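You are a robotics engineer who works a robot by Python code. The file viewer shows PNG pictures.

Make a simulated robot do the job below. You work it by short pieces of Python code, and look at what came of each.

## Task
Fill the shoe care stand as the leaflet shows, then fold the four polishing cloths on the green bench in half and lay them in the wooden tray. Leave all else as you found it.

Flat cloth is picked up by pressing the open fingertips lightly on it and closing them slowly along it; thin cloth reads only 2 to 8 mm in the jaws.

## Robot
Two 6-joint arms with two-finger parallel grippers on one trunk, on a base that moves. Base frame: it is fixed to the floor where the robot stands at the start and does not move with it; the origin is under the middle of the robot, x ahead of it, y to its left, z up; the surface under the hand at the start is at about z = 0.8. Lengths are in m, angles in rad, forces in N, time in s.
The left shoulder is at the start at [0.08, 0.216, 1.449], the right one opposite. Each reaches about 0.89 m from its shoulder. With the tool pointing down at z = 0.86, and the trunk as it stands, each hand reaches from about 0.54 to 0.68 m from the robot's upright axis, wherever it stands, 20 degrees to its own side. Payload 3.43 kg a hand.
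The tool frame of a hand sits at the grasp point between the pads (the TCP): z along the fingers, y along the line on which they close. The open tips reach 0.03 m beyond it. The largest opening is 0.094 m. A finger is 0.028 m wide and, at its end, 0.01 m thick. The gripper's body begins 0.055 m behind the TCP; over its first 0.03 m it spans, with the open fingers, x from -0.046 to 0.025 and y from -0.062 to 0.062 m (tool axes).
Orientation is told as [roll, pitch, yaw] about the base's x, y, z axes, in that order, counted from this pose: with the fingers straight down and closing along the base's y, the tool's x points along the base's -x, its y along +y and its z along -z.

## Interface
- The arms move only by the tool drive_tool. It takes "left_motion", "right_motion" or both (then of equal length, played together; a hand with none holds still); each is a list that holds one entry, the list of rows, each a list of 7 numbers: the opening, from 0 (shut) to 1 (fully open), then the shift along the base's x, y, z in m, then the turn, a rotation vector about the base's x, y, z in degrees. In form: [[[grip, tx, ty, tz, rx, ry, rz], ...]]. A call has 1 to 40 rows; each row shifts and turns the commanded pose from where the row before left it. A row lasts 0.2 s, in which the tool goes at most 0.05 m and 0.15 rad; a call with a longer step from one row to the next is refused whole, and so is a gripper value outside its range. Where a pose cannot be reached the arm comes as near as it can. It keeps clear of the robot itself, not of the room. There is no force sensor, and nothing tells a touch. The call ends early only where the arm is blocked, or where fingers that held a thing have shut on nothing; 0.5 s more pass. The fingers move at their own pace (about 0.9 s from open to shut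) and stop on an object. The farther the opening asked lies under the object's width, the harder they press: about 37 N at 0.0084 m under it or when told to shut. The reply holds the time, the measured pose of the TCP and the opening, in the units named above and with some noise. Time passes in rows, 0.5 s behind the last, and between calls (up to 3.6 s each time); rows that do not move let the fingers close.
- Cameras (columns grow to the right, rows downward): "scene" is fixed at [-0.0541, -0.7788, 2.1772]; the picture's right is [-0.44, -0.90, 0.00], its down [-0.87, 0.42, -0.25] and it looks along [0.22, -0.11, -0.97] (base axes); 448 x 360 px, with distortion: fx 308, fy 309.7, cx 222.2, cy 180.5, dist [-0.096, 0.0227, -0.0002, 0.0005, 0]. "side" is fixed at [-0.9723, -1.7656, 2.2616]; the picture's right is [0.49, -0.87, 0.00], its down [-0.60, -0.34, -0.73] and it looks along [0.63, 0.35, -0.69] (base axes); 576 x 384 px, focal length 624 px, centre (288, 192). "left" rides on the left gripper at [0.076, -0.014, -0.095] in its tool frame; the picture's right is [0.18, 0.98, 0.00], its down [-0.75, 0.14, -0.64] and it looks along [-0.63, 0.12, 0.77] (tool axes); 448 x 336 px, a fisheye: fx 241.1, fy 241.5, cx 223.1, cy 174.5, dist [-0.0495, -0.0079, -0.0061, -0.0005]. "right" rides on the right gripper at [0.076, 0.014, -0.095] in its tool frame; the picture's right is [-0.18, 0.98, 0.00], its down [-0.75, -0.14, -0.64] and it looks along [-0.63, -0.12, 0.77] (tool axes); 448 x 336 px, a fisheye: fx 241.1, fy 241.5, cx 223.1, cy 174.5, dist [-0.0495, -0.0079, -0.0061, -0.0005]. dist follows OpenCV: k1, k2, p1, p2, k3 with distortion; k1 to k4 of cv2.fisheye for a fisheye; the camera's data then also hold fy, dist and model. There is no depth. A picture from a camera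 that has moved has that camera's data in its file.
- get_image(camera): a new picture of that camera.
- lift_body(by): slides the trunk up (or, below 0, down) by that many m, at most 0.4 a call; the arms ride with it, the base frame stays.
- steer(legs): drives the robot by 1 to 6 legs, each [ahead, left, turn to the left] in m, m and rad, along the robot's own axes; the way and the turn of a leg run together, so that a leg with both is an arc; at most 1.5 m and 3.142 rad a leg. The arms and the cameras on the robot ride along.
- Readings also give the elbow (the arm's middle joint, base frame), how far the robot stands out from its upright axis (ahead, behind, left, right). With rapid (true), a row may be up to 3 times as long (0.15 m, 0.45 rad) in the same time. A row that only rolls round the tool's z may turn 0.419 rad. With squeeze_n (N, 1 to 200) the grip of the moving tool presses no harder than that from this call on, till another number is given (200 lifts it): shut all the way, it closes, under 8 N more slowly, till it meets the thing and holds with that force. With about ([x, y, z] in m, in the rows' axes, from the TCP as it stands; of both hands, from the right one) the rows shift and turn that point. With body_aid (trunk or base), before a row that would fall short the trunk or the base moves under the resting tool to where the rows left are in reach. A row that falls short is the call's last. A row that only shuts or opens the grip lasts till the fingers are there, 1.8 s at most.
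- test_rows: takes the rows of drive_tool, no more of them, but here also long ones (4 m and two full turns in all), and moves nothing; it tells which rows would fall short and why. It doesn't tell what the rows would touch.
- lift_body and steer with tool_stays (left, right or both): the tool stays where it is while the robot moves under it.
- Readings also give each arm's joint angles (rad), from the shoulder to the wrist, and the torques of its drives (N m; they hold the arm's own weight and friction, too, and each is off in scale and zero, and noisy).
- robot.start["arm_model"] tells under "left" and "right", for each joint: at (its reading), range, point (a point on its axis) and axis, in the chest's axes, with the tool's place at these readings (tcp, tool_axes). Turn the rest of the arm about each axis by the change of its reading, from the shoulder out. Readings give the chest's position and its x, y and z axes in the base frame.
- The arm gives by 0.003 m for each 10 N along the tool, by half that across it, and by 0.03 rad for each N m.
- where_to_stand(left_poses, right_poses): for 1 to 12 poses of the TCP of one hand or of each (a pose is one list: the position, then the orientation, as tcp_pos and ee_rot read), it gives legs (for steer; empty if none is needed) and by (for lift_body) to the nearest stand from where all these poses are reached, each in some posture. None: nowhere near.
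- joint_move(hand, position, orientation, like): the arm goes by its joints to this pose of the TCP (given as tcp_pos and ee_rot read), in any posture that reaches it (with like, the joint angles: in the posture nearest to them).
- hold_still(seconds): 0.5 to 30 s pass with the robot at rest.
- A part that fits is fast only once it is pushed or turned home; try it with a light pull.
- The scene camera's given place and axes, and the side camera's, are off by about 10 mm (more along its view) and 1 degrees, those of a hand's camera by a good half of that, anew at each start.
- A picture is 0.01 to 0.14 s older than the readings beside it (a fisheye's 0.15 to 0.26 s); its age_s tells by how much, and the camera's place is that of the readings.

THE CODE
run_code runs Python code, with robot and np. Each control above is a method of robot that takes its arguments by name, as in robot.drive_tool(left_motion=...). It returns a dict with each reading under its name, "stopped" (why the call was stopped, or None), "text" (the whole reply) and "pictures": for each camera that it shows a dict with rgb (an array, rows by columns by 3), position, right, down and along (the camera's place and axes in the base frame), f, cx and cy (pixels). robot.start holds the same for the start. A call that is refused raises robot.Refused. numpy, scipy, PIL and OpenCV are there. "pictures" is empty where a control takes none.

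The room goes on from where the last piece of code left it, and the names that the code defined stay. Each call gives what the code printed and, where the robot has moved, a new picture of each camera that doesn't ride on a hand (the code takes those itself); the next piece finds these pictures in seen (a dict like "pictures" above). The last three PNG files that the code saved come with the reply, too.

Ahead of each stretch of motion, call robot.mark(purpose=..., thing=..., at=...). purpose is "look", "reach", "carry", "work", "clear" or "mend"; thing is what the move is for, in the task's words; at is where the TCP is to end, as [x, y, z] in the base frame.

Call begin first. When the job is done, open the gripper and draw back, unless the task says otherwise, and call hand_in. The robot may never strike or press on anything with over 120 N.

Request:
begin()

```text
The code runs in /workdir/runs/start0.
time: 0.0
left_tcp_pos: [0.4521, -0.0894, 0.9743]
left_ee_rot: [0.002, 0.0, 0.002]
left_grip_width: 0.0941
left_joint angles: [-0.688, 0.372, 0.0, 1.487, -0.002, -1.859, 0.688]
left_joint torques: [-0.5, 12.88, 0.52, 8.03, 0.04, -0.06, 0.03]
left_elbow: [0.208, 0.11, 1.125]
right_tcp_pos: [0.3476, -0.4317, 0.9816]
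right_ee_rot: [0.0, 0.0, 0.002]
right_grip_width: 0.0941
right_joint angles: [0.679, 0.009, 0.0, 1.997, 0.0, -2.004, -0.681]
right_joint torques: [0.44, 8.41, -0.24, 6.49, -0.06, -0.04, -0.1]
right_elbow: [0.111, -0.241, 1.087]
trunk travel left (down, up): [-0.781, 0.059]
robot x, y, heading: [0.0009, 0.0029, -0.004]
stands out: [0.51, 0.33, 0.31, 0.49]
chest position: [0.0003, -0.0001, 1.449]
chest axes: [[1.0, 0.0, -0.0002], [0.0, 1.0, 0.0001], [0.0002, -0.0001, 1.0]]
at 0 s; pictures: scene, side
```

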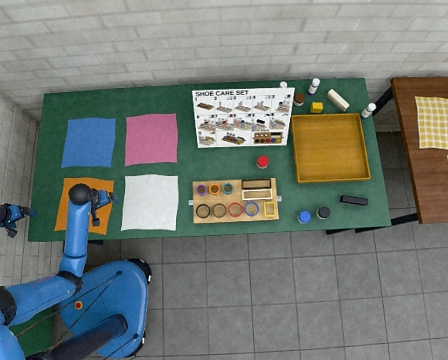

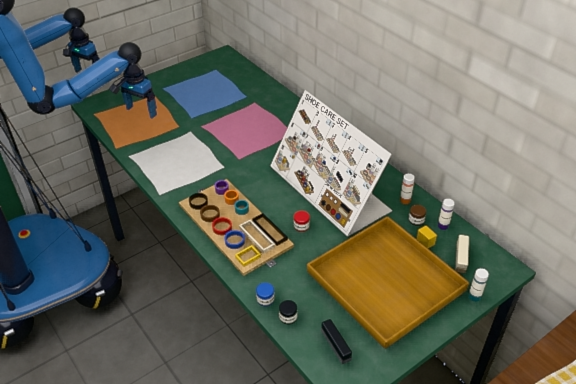

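```python
import cv2, json
from PIL import Image
print(robot.start.keys())
for k,v in robot.start.items():
    if k!='pictures': print(k, v)
P=robot.start['pictures']
for k in P:
    print(k, {a:b for a,b in P[k].items() if a!='rgb'})
def save(name, rgb, scale=3, crop=None):
    im=np.asarray(rgb)
    if crop is not None:
        x0,y0,x1,y1=crop; im=im[y0:y1,x0:x1]
    im=cv2.resize(im,None,fx=scale,fy=scale,interpolation=cv2.INTER_CUBIC)
    Image.fromarray(im).save(name)
save('a.png',P['scene']['rgb'],5,(170,65,400,245))
save('b.png',P['side']['rgb'],3.5,(160,80,540,384))
```

```text
dict_keys(['stopped', 'text', 'time', 'left_tcp_pos', 'left_ee_rot', 'left_grip_width', 'left_joint angles', 'left_joint torques', 'left_elbow', 'right_tcp_pos', 'right_ee_rot', 'right_grip_width', 'right_joint angles', 'right_joint torques', 'right_elbow', 'trunk travel left (down, up)', 'robot x, y, heading', 'stands out', 'chest position', 'chest axes', 'pictures', 'arm_model'])
stopped None
text time: 0.0
left_tcp_pos: [0.4521, -0.0894, 0.9743]
left_ee_rot: [0.002, 0.0, 0.002]
left_grip_width: 0.0941
left_joint angles: [-0.688, 0.372, 0.0, 1.487, -0.002, -1.859, 0.688]
left_joint torques: [-0.5, 12.88, 0.52, 8.03, 0.04, -0.06, 0.03]
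left_elbow: [0.208, 0.11, 1.125]
right_tcp_pos: [0.3476, -0.4317, 0.9816]
right_ee_rot: [0.0, 0.0, 0.002]
right_grip_width: 0.0941
right_joint angles: [0.679, 0.009, 0.0, 1.997, 0.0, -2.004, -0.681]
right_joint torques: [0.44, 8.41, -0.24, 6.49, -0.06, -0.04, -0.1]
right_elbow: [0.111, -0.241, 1.087]
trunk travel left (down, up): [-0.781, 0.059]
robot x, y, heading: [0.0009, 0.0029, -0.004]
stands out: [0.51, 0.33, 0.31, 0.49]
chest position: [0.0003, -0.0001, 1.449]
chest axes: [[1.0, 0.0, -0.0002], [0.0, 1.0, 0.0001], [0.0002, -0.0001, 1.0]]
time 0.0
left_tcp_pos [0.4521, -0.0894, 0.9743]
left_ee_rot [0.002, 0.0, 0.002]
left_grip_width 0.0941
left_joint angles [-0.688, 0.372, 0.0, 1.487, -0.002, -1.859, 0.688]
left_joint torques [-0.5, 12.88, 0.52, 8.03, 0.04, -0.06, 0.03]
left_elbow [0.208, 0.11, 1.125]
right_tcp_pos [0.3476, -0.4317, 0.9816]
right_ee_rot [0.0, 0.0, 0.002]
right_grip_width 0.0941
right_joint angles [0.679, 0.009, 0.0, 1.997, 0.0, -2.004, -0.681]
right_joint torques [0.44, 8.41, -0.24, 6.49, -0.06, -0.04, -0.1]
right_elbow [0.111, -0.241, 1.087]
trunk travel left (down, up) [-0.781, 0.059]
robot x, y, heading [0.0009, 0.0029, -0.004]
stands out [0.51, 0.33, 0.31, 0.49]
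chest position [0.0003, -0.0001, 1.449]
chest axes [[1.0, 0.0, -0.0002], [0.0, 1.0, 0.0001], [0.0002, -0.0001, 1.0]]
arm_model {'left': {'at': [-0.68731, 0.37141, 0.0, 1.48737, -0.00122, -1.85912, 0.68801], 'range': [[-1.8675, 1.8675], [-1.15192, 2.16421], [0.0, 0.0], [0.03491, 2.56563], [-2.86234, 2.86234], [-2.00713, 2.00713], [-3.00197, 3.00197]], 'point': [[0.0797, 0.2158, 0.1021], [0.0797, 0.2158, 0.0002], [0.1103, 0.1907, -0.1011], [0.2081, 0.1104, -0.3241], [0.2916, 0.0419, -0.3307], [0.4516, -0.0894, -0.2693], [0.4517, -0.0893, -0.3393]], 'axis': [[-0.0002, 0.0001, 1.0], [-0.6344, -0.773, 0.0], [0.0, 0.0, 0.0], [-0.6344, -0.773, 0.0], [-0.7411, 0.6083, -0.2841], [-0.6341, -0.7732, -0.0011], [-0.0005, -0.0011, 1.0]], 'slides': [False, False, False, False, False, False, False], 'tcp': [0.4517, -0.0892, -0.4743], 'tool_axes': [[-1.0, -0.0012, -0.0005], [-0.0012, 1.0, 0.0011], [0.0005, 0.0011, -1.0]]}, 'right': {'at': [0.67911, 0.00785, 0.0, 1.99631, -0.00017, -2.00364, -0.68015], 'range': [[-1.8675, 1.8675], [-1.15192, 2.16421], [0.0, 0.0], [0.03491, 2.56563], [-2.86234, 2.86234], [-2.00713, 2.00713], [-3.00197, 3.00197]], 'point': [[0.0797, -0.2155, 0.1021], [0.0797, -0.2155, 0.0002], [0.0804, -0.216, -0.1085], [0.1108, -0.2406, -0.3619], [0.1947, -0.3083, -0.3528], [0.3472, -0.4313, -0.262], [0.3472, -0.4314, -0.332]], 'axis': [[0.0002, -0.0001, -1.0], [-0.6281, -0.7781, 0.0], [0.0, 0.0, 0.0], [-0.6281, -0.7781, 0.0], [0.7061, -0.57, 0.4201], [-0.6282, -0.7781, 0.0002], [0.0005, -0.0006, -1.0]], 'slides': [False, False, False, False, False, False, False], 'tcp': [0.3473, -0.4315, -0.467], 'tool_axes': [[-1.0, -0.0009, -0.0005], [-0.0009, 1.0, -0.0006], [0.0005, -0.0006, -1.0]]}}
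scene {'position': array([-0.0541, -0.7788,  2.1772]), 'right': array([-0.4361, -0.8999,  0.    ]), 'down': array([-0.8725,  0.4228, -0.2451]), 'along': array([ 0.2205, -0.1069, -0.9695]), 'f': 308.0, 'cx': 222.2, 'cy': 180.5, 'fy': 309.7, 'dist': array([-0.096 ,  0.0227, -0.0002,  0.0005,  0.    ]), 'model': 'radial', 'age_s': 0.112}
right {'position': array([ 0.2717, -0.4176,  1.0756]), 'right': array([0.1835, 0.9831, 0.0016]), 'down': array([ 0.7538, -0.1417,  0.6417]), 'along': array([ 0.631 , -0.1166, -0.767 ]), 'f': 241.1, 'cx': 223.1, 'cy': 174.5, 'fy': 241.5, 'dist': array([-0.0495, -0.0079, -0.0061, -0.0005]), 'model': 'fisheye', 'age_s': 0.206}
left {'position': array([ 0.3754, -0.1042,  1.0695]), 'right': array([-0.185 ,  0.9827,  0.0033]), 'down': array([0.7536, 0.1397, 0.6423]), 'along': array([ 0.6307,  0.1213, -0.7665]), 'f': 241.1, 'cx': 223.1, 'cy': 174.5, 'fy': 241.5, 'dist': array([-0.0495, -0.0079, -0.0061, -0.0005]), 'model': 'fisheye', 'age_s': 0.214}
side {'position': array([-0.9723, -1.7656,  2.2616]), 'right': array([ 0.488 , -0.8729,  0.    ]), 'down': array([-0.5996, -0.3352, -0.7267]), 'along': array([ 0.6343,  0.3546, -0.687 ]), 'f': 623.7, 'cx': 288.0, 'cy': 192.0, 'age_s': 0.101}
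at 0 s; pictures: a.png, b.png
```

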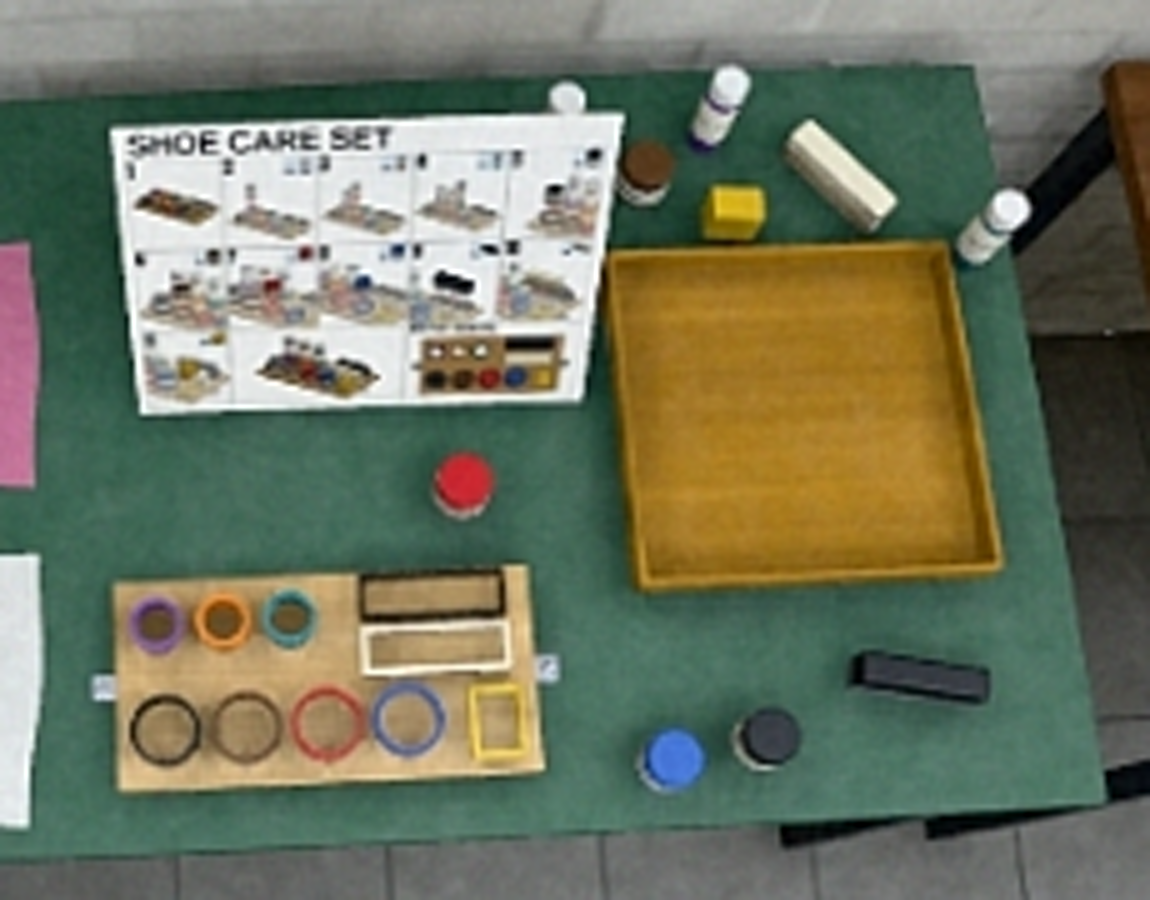

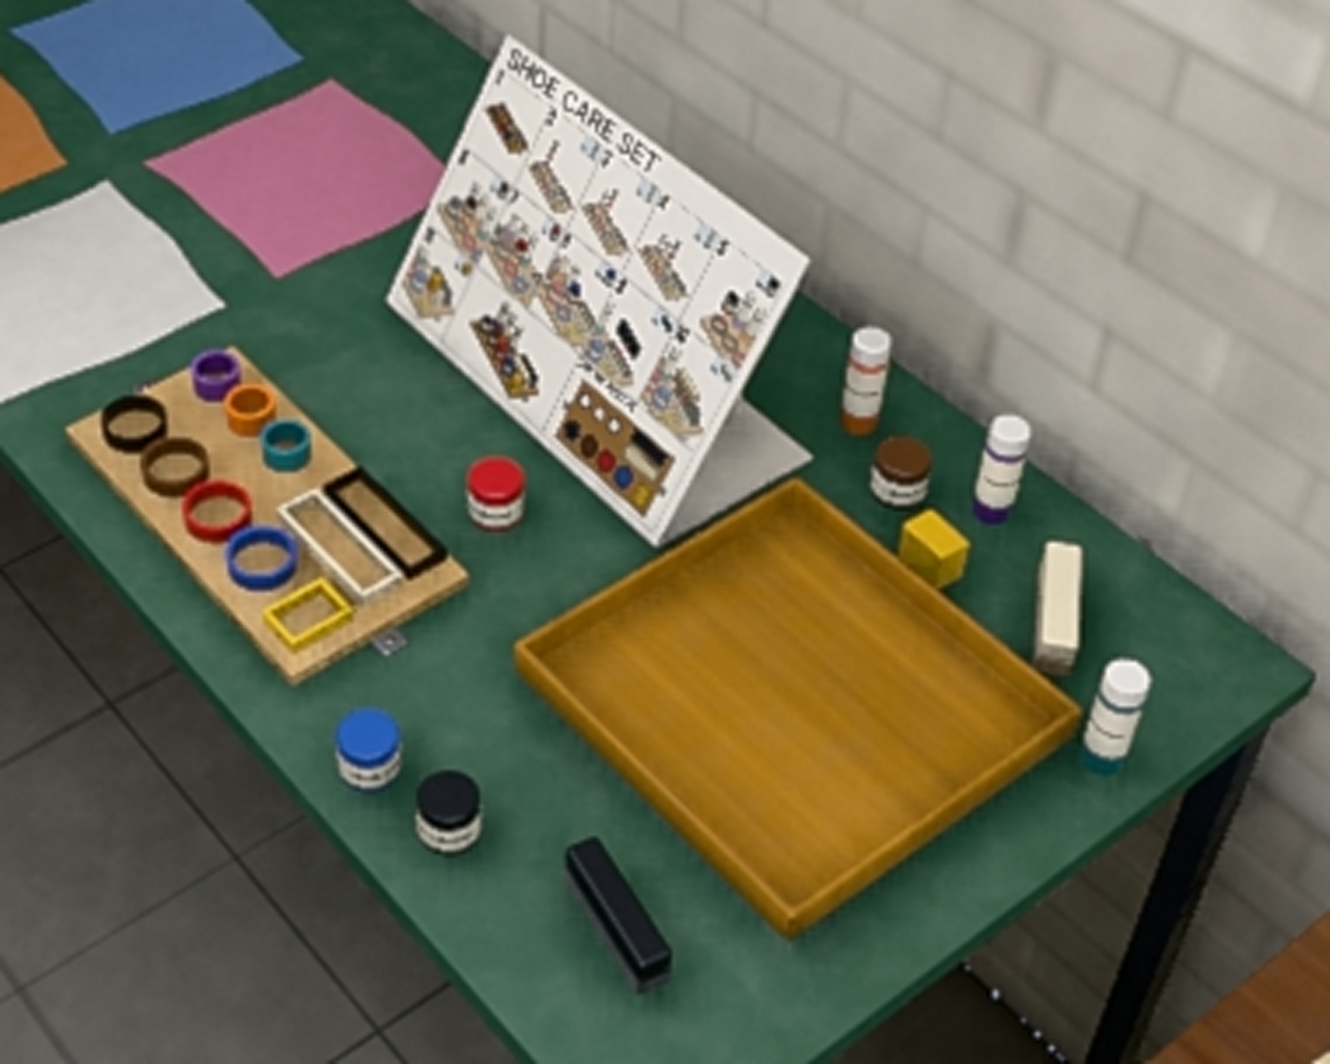

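```python
def camd(p): return {k:v for k,v in p.items() if k!='rgb'}
def Kof(c): return np.array([[c['f'],0,c['cx']],[0,c.get('fy',c['f']),c['cy']],[0,0,1.]])
def Rof(c): return np.array([c['right'],c['down'],c['along']])
def rays(c,uv):
    uv=np.asarray(uv,float).reshape(-1,1,2)
    K=Kof(c)
    if c.get('model')=='fisheye': n=cv2.fisheye.undistortPoints(uv,K,np.array(c['dist'],float))
    elif 'dist' in c: n=cv2.undistortPointsIter(uv,K,np.array(c['dist'],float),None,None,(3,50,1e-9))
    else: n=cv2.undistortPoints(uv,K,None)
    n=n.reshape(-1,2); d=np.c_[n,np.ones(len(n))]@Rof(c)
    return d/np.linalg.norm(d,axis=1,keepdims=True)
def onz(c,uv,z):
    d=rays(c,uv); o=np.array(c['position']); t=(z-o[2])/d[:,2]
    return o+d*t[:,None]
def proj(c,X):
    X=np.asarray(X,float).reshape(-1,3); Y=(X-np.array(c['position']))@Rof(c).T
    K=Kof(c)
    if c.get('model')=='fisheye':
        r=np.hypot(Y[:,0],Y[:,1]); th=np.arctan2(r,Y[:,2]); k=c['dist']
        td=th*(1+k[0]*th**2+k[1]*th**4+k[2]*th**6+k[3]*th**8)
        s=td/np.maximum(r,1e-12)
        return np.c_[K[0,0]*Y[:,0]*s+K[0,2],K[1,1]*Y[:,1]*s+K[1,2]]
    uv,_=cv2.projectPoints(Y,np.zeros(3),np.zeros(3),K,np.array(c.get('dist',[0,0,0,0,0]),float))
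    return uv.reshape(-1,2)
def tri(obs):
    A=np.zeros((3,3));b=np.zeros(3)
    for c,uv in obs:
        d=rays(c,uv)[0];M=np.eye(3)-np.outer(d,d);A+=M;b+=M@np.array(c['position'])
    X=np.linalg.solve(A,b)
    return X,[np.linalg.norm(np.cross(X-c['position'],rays(c,uv)[0])).round(4) for c,uv in obs]
np.set_printoptions(precision=4,suppress=True,linewidth=160)
S0=P['scene'];D0=P['side']
def avg(cam,n=8):
    ims=[]
    for i in range(n):
        r=robot.get_image(camera=cam); p=r['pictures'][cam]; ims.append(p['rgb'].astype(float))
    p=dict(p); p['rgb']=np.clip(np.mean(ims,0)+.5,0,255).astype(np.uint8); return p
r=robot.get_image(camera='scene'); print(r['text'])
print('bench corners', onz(S0,[[44,93],[364,78],[391,225],[28,240]],0.8))
save('a.png',np.hstack([P['left']['rgb'],P['right']['rgb']]),2)
save('b.png',S0['rgb'],3.5)
save('c.png',D0['rgb'],2.7)
```

```text
taken
bench corners [[ 1.0809 -0.3018  0.8   ]
 [ 0.4296 -1.8324  0.8   ]
 [-0.2663 -1.5351  0.8   ]
 [ 0.3954 -0.0085  0.8   ]]
at 0 s; pictures: a.png, b.png, c.png
```

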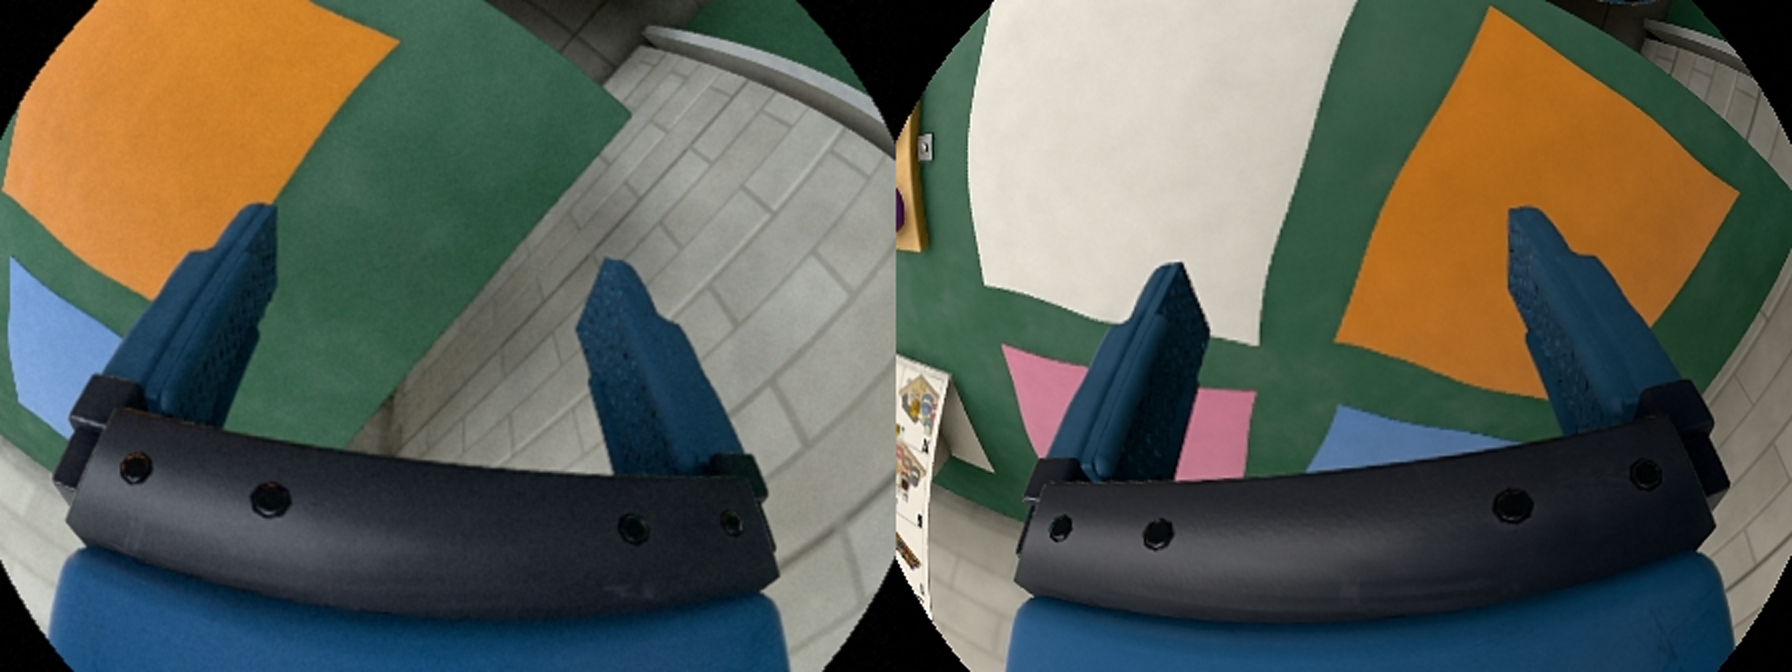

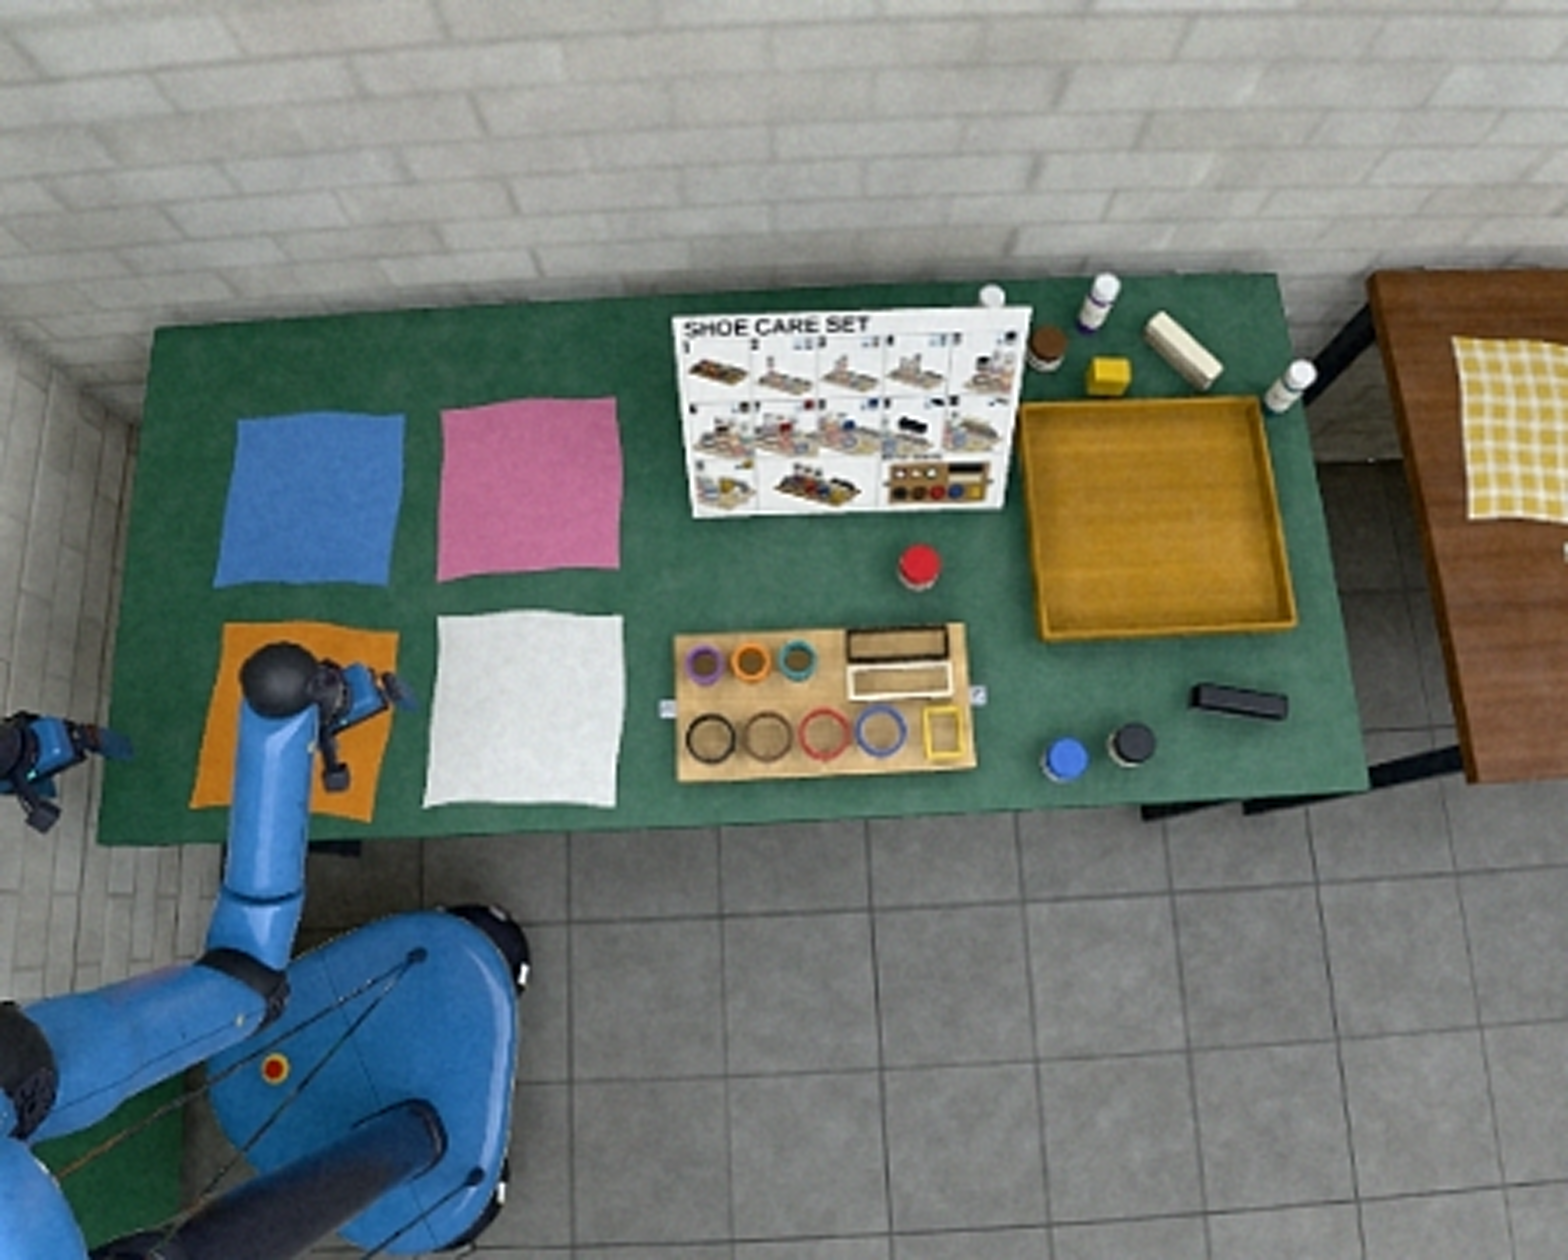

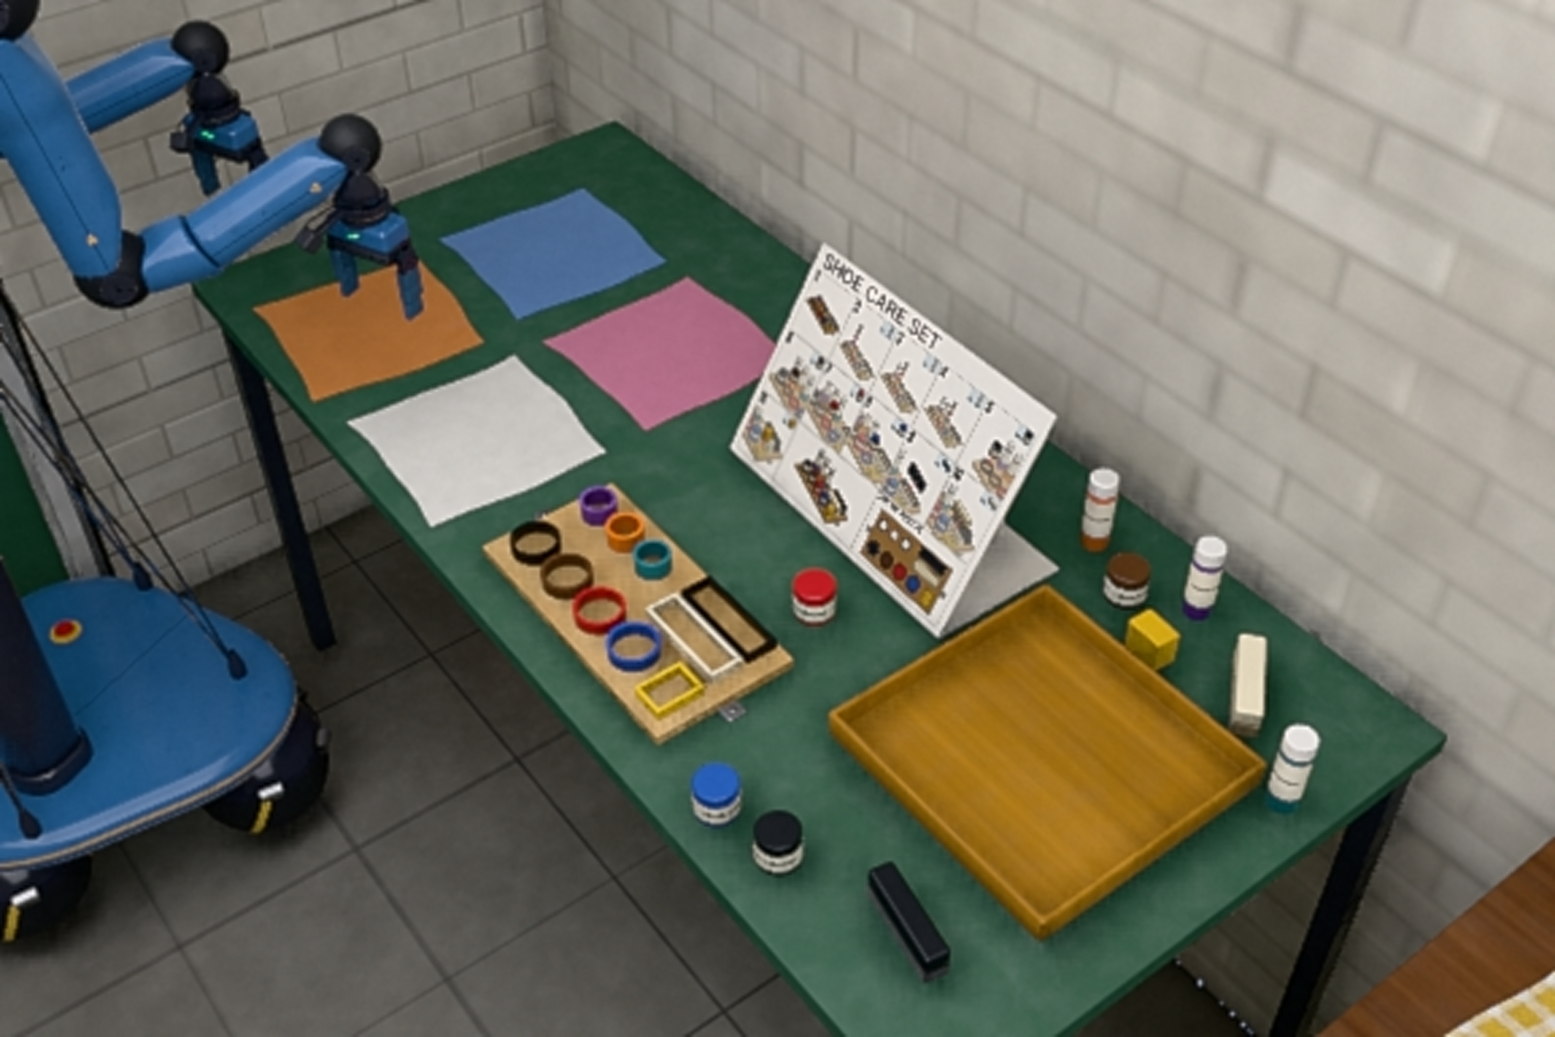

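```python
import time
t=time.time()
S0=avg('scene',10);D0=avg('side',10);L0=avg('left',4);R0=avg('right',4)
print(time.time()-t)
def grid(name,p,crop,scale,step=10):
    x0,y0,x1,y1=crop
    im=cv2.resize(p['rgb'][y0:y1,x0:x1],None,fx=scale,fy=scale,interpolation=cv2.INTER_CUBIC).copy()
    for x in range((x0//step+1)*step,x1,step):
        X=int((x-x0+.5)*scale); cv2.line(im,(X,0),(X,8),(255,255,0),1); cv2.putText(im,str(x),(X-12,20),0,.4,(255,255,0),1)
    for y in range((y0//step+1)*step,y1,step):
        Y=int((y-y0+.5)*scale); cv2.line(im,(0,Y),(8,Y),(255,255,0),1); cv2.putText(im,str(y),(10,Y+4),0,.4,(255,255,0),1)
    Image.fromarray(im).save(name)
grid('a.png',S0,(185,80,300,155),12)
grid('b.png',D0,(265,85,395,240),8)
```

```text
12.88606333732605
at 0 s; pictures: a.png, b.png
```

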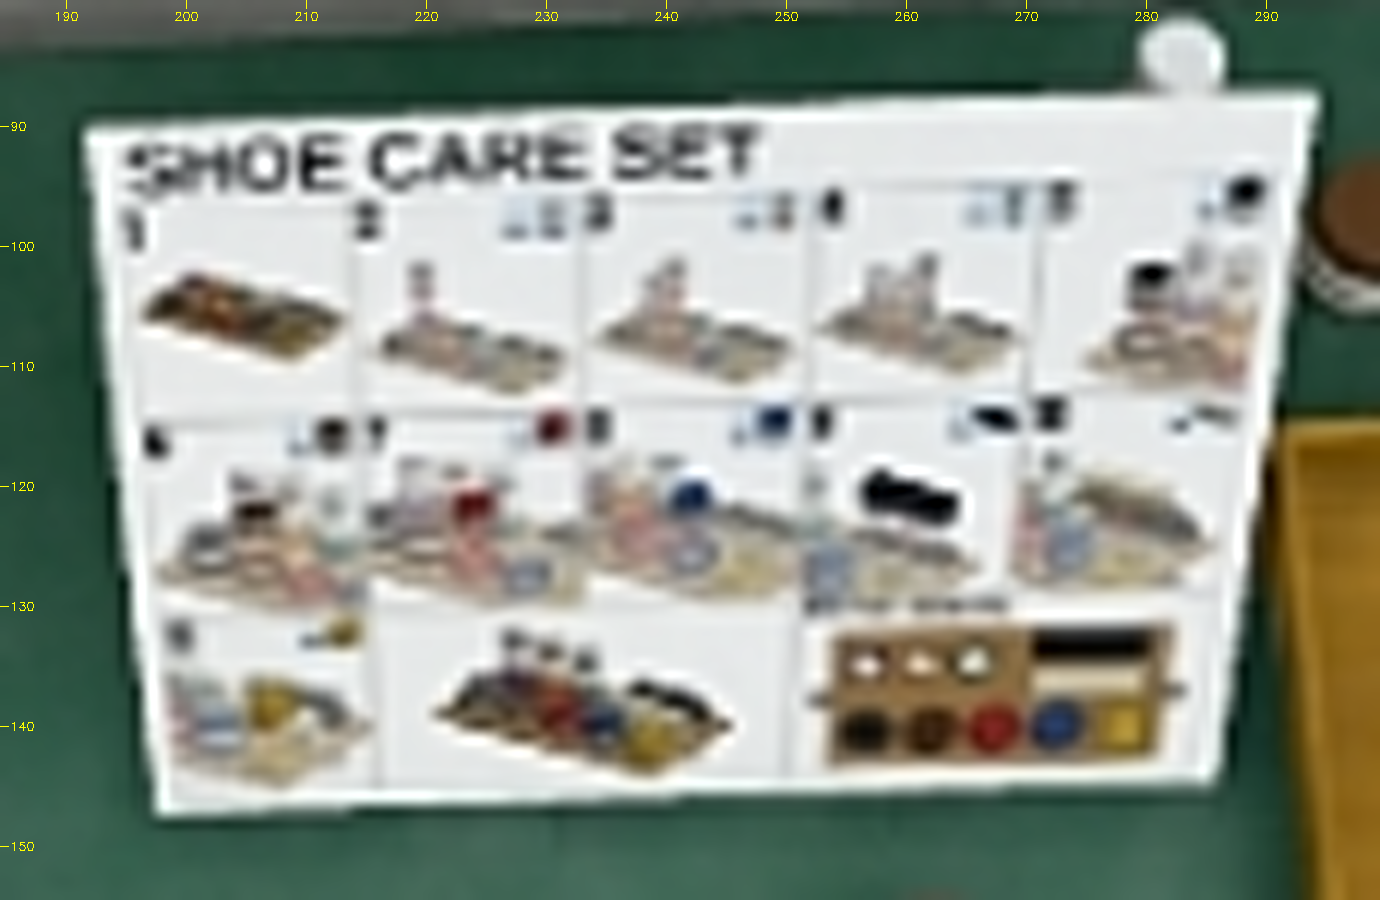

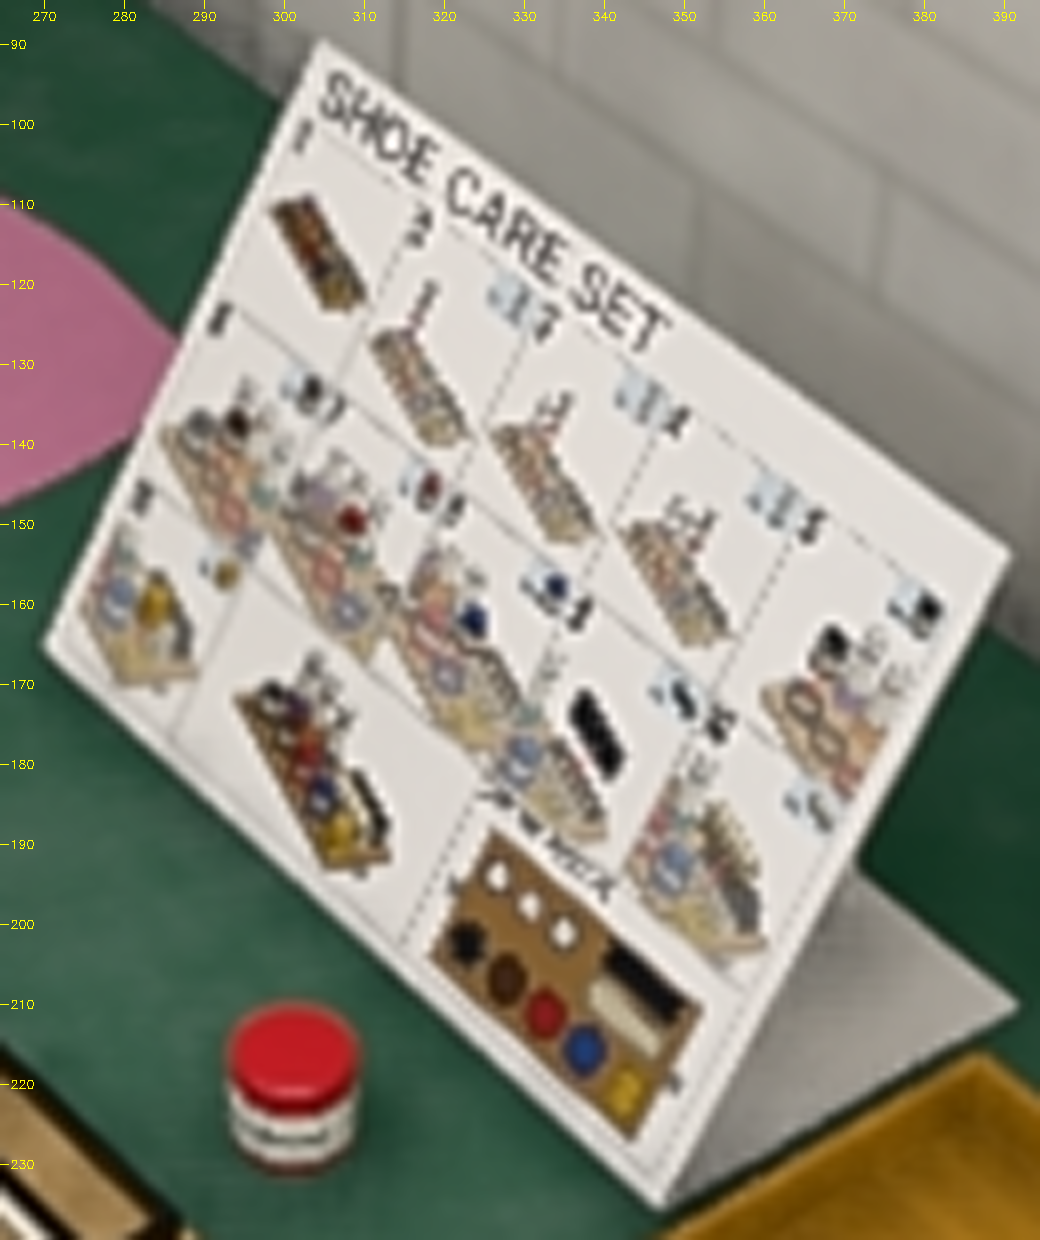

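```python
grid('a.png',S0,(20,75,200,250),7)
grid('b.png',S0,(180,160,400,245),7)
grid('c.png',S0,(270,68,400,195),9)
```

```text
at 0 s; pictures: a.png, b.png, c.png
```

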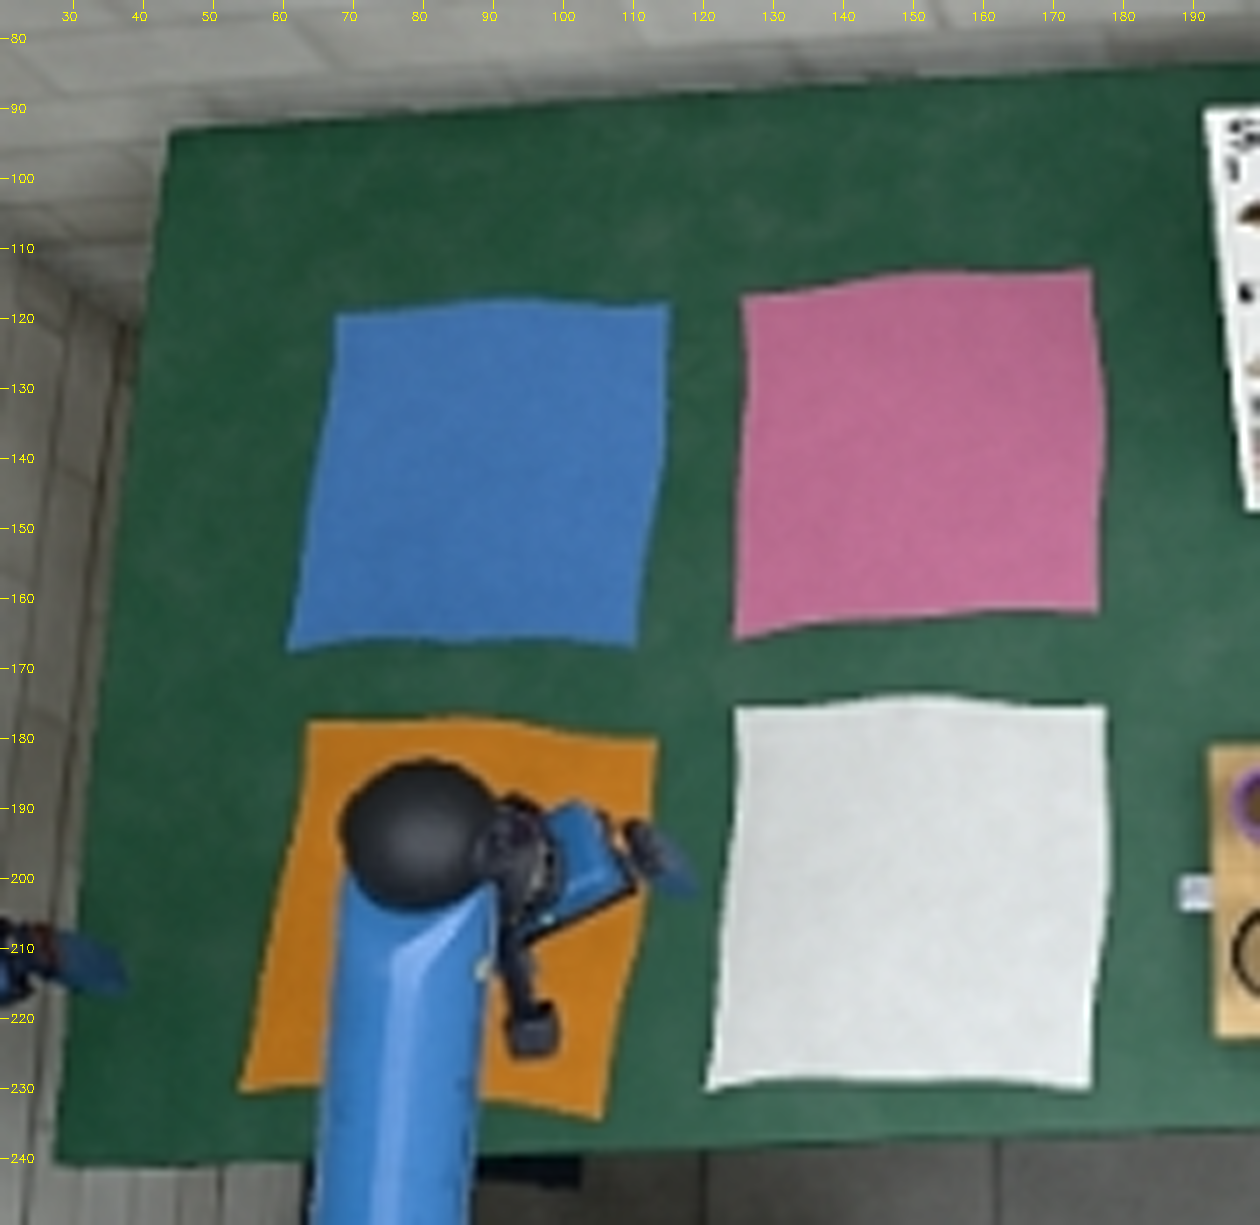

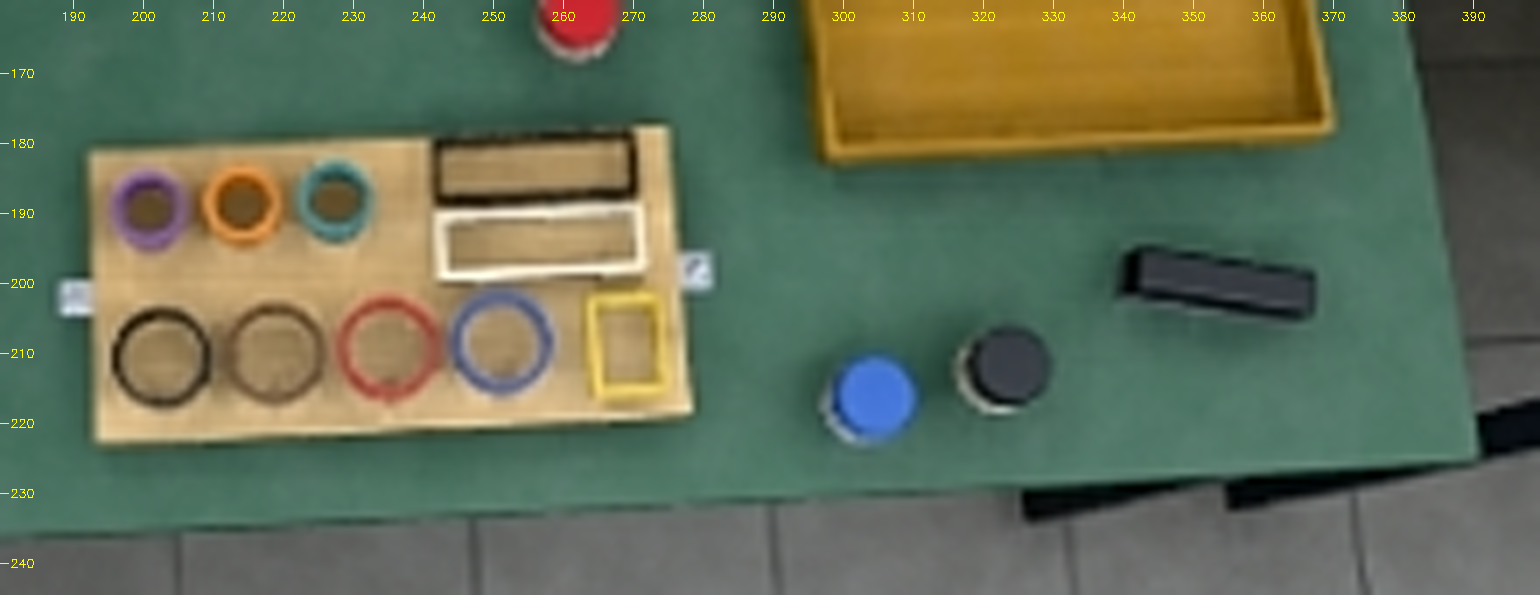

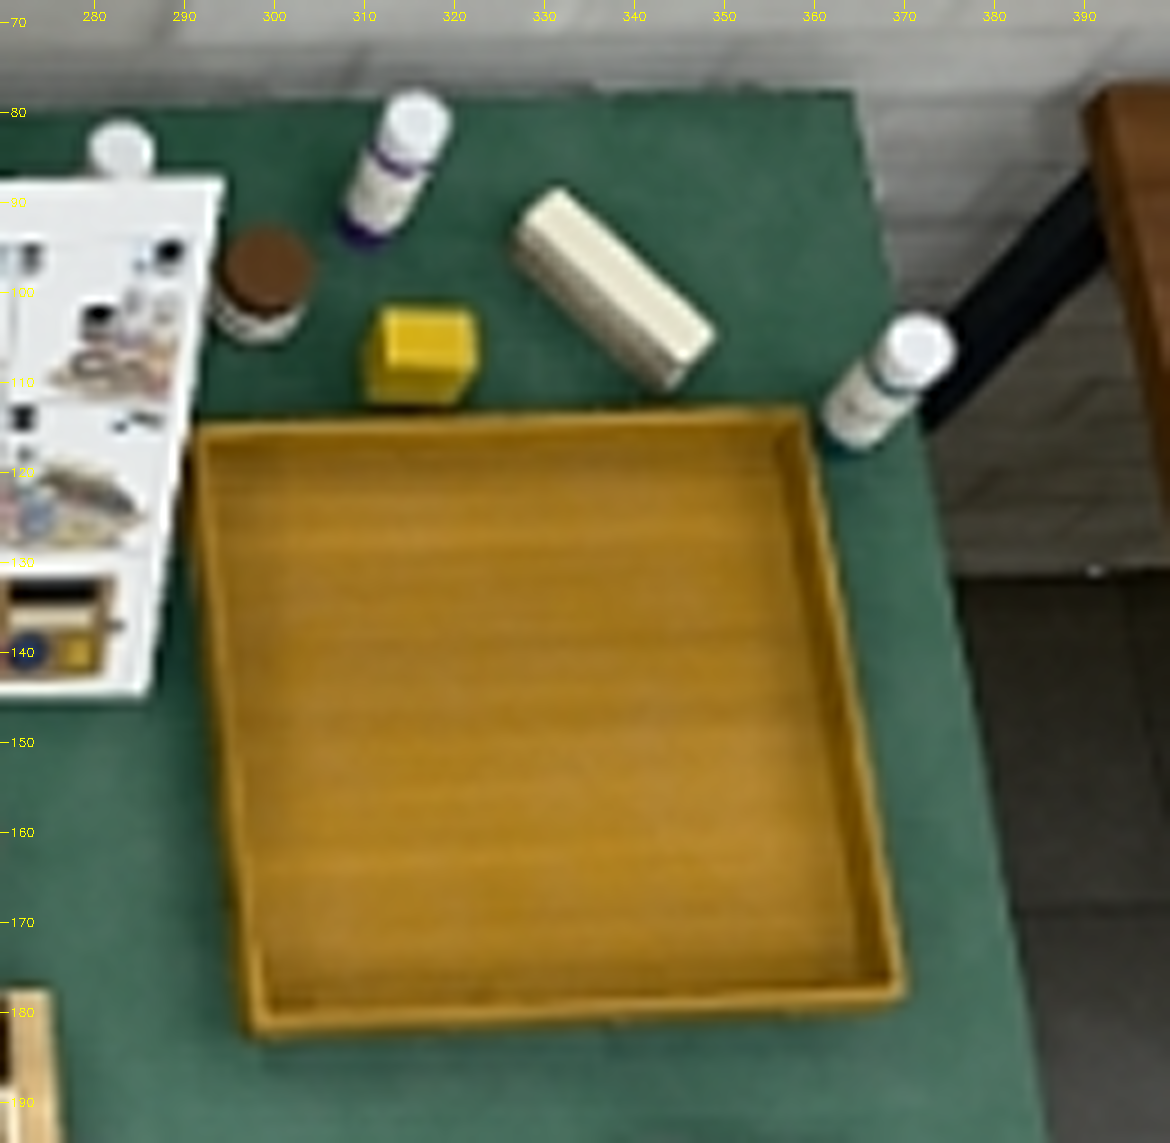

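```python
grid('a.png',D0,(60,35,300,205),6)
grid('b.png',D0,(170,170,370,375),6.5)
grid('c.png',D0,(295,160,545,360),6)
```

```text
at 0 s; pictures: a.png, b.png, c.png
```

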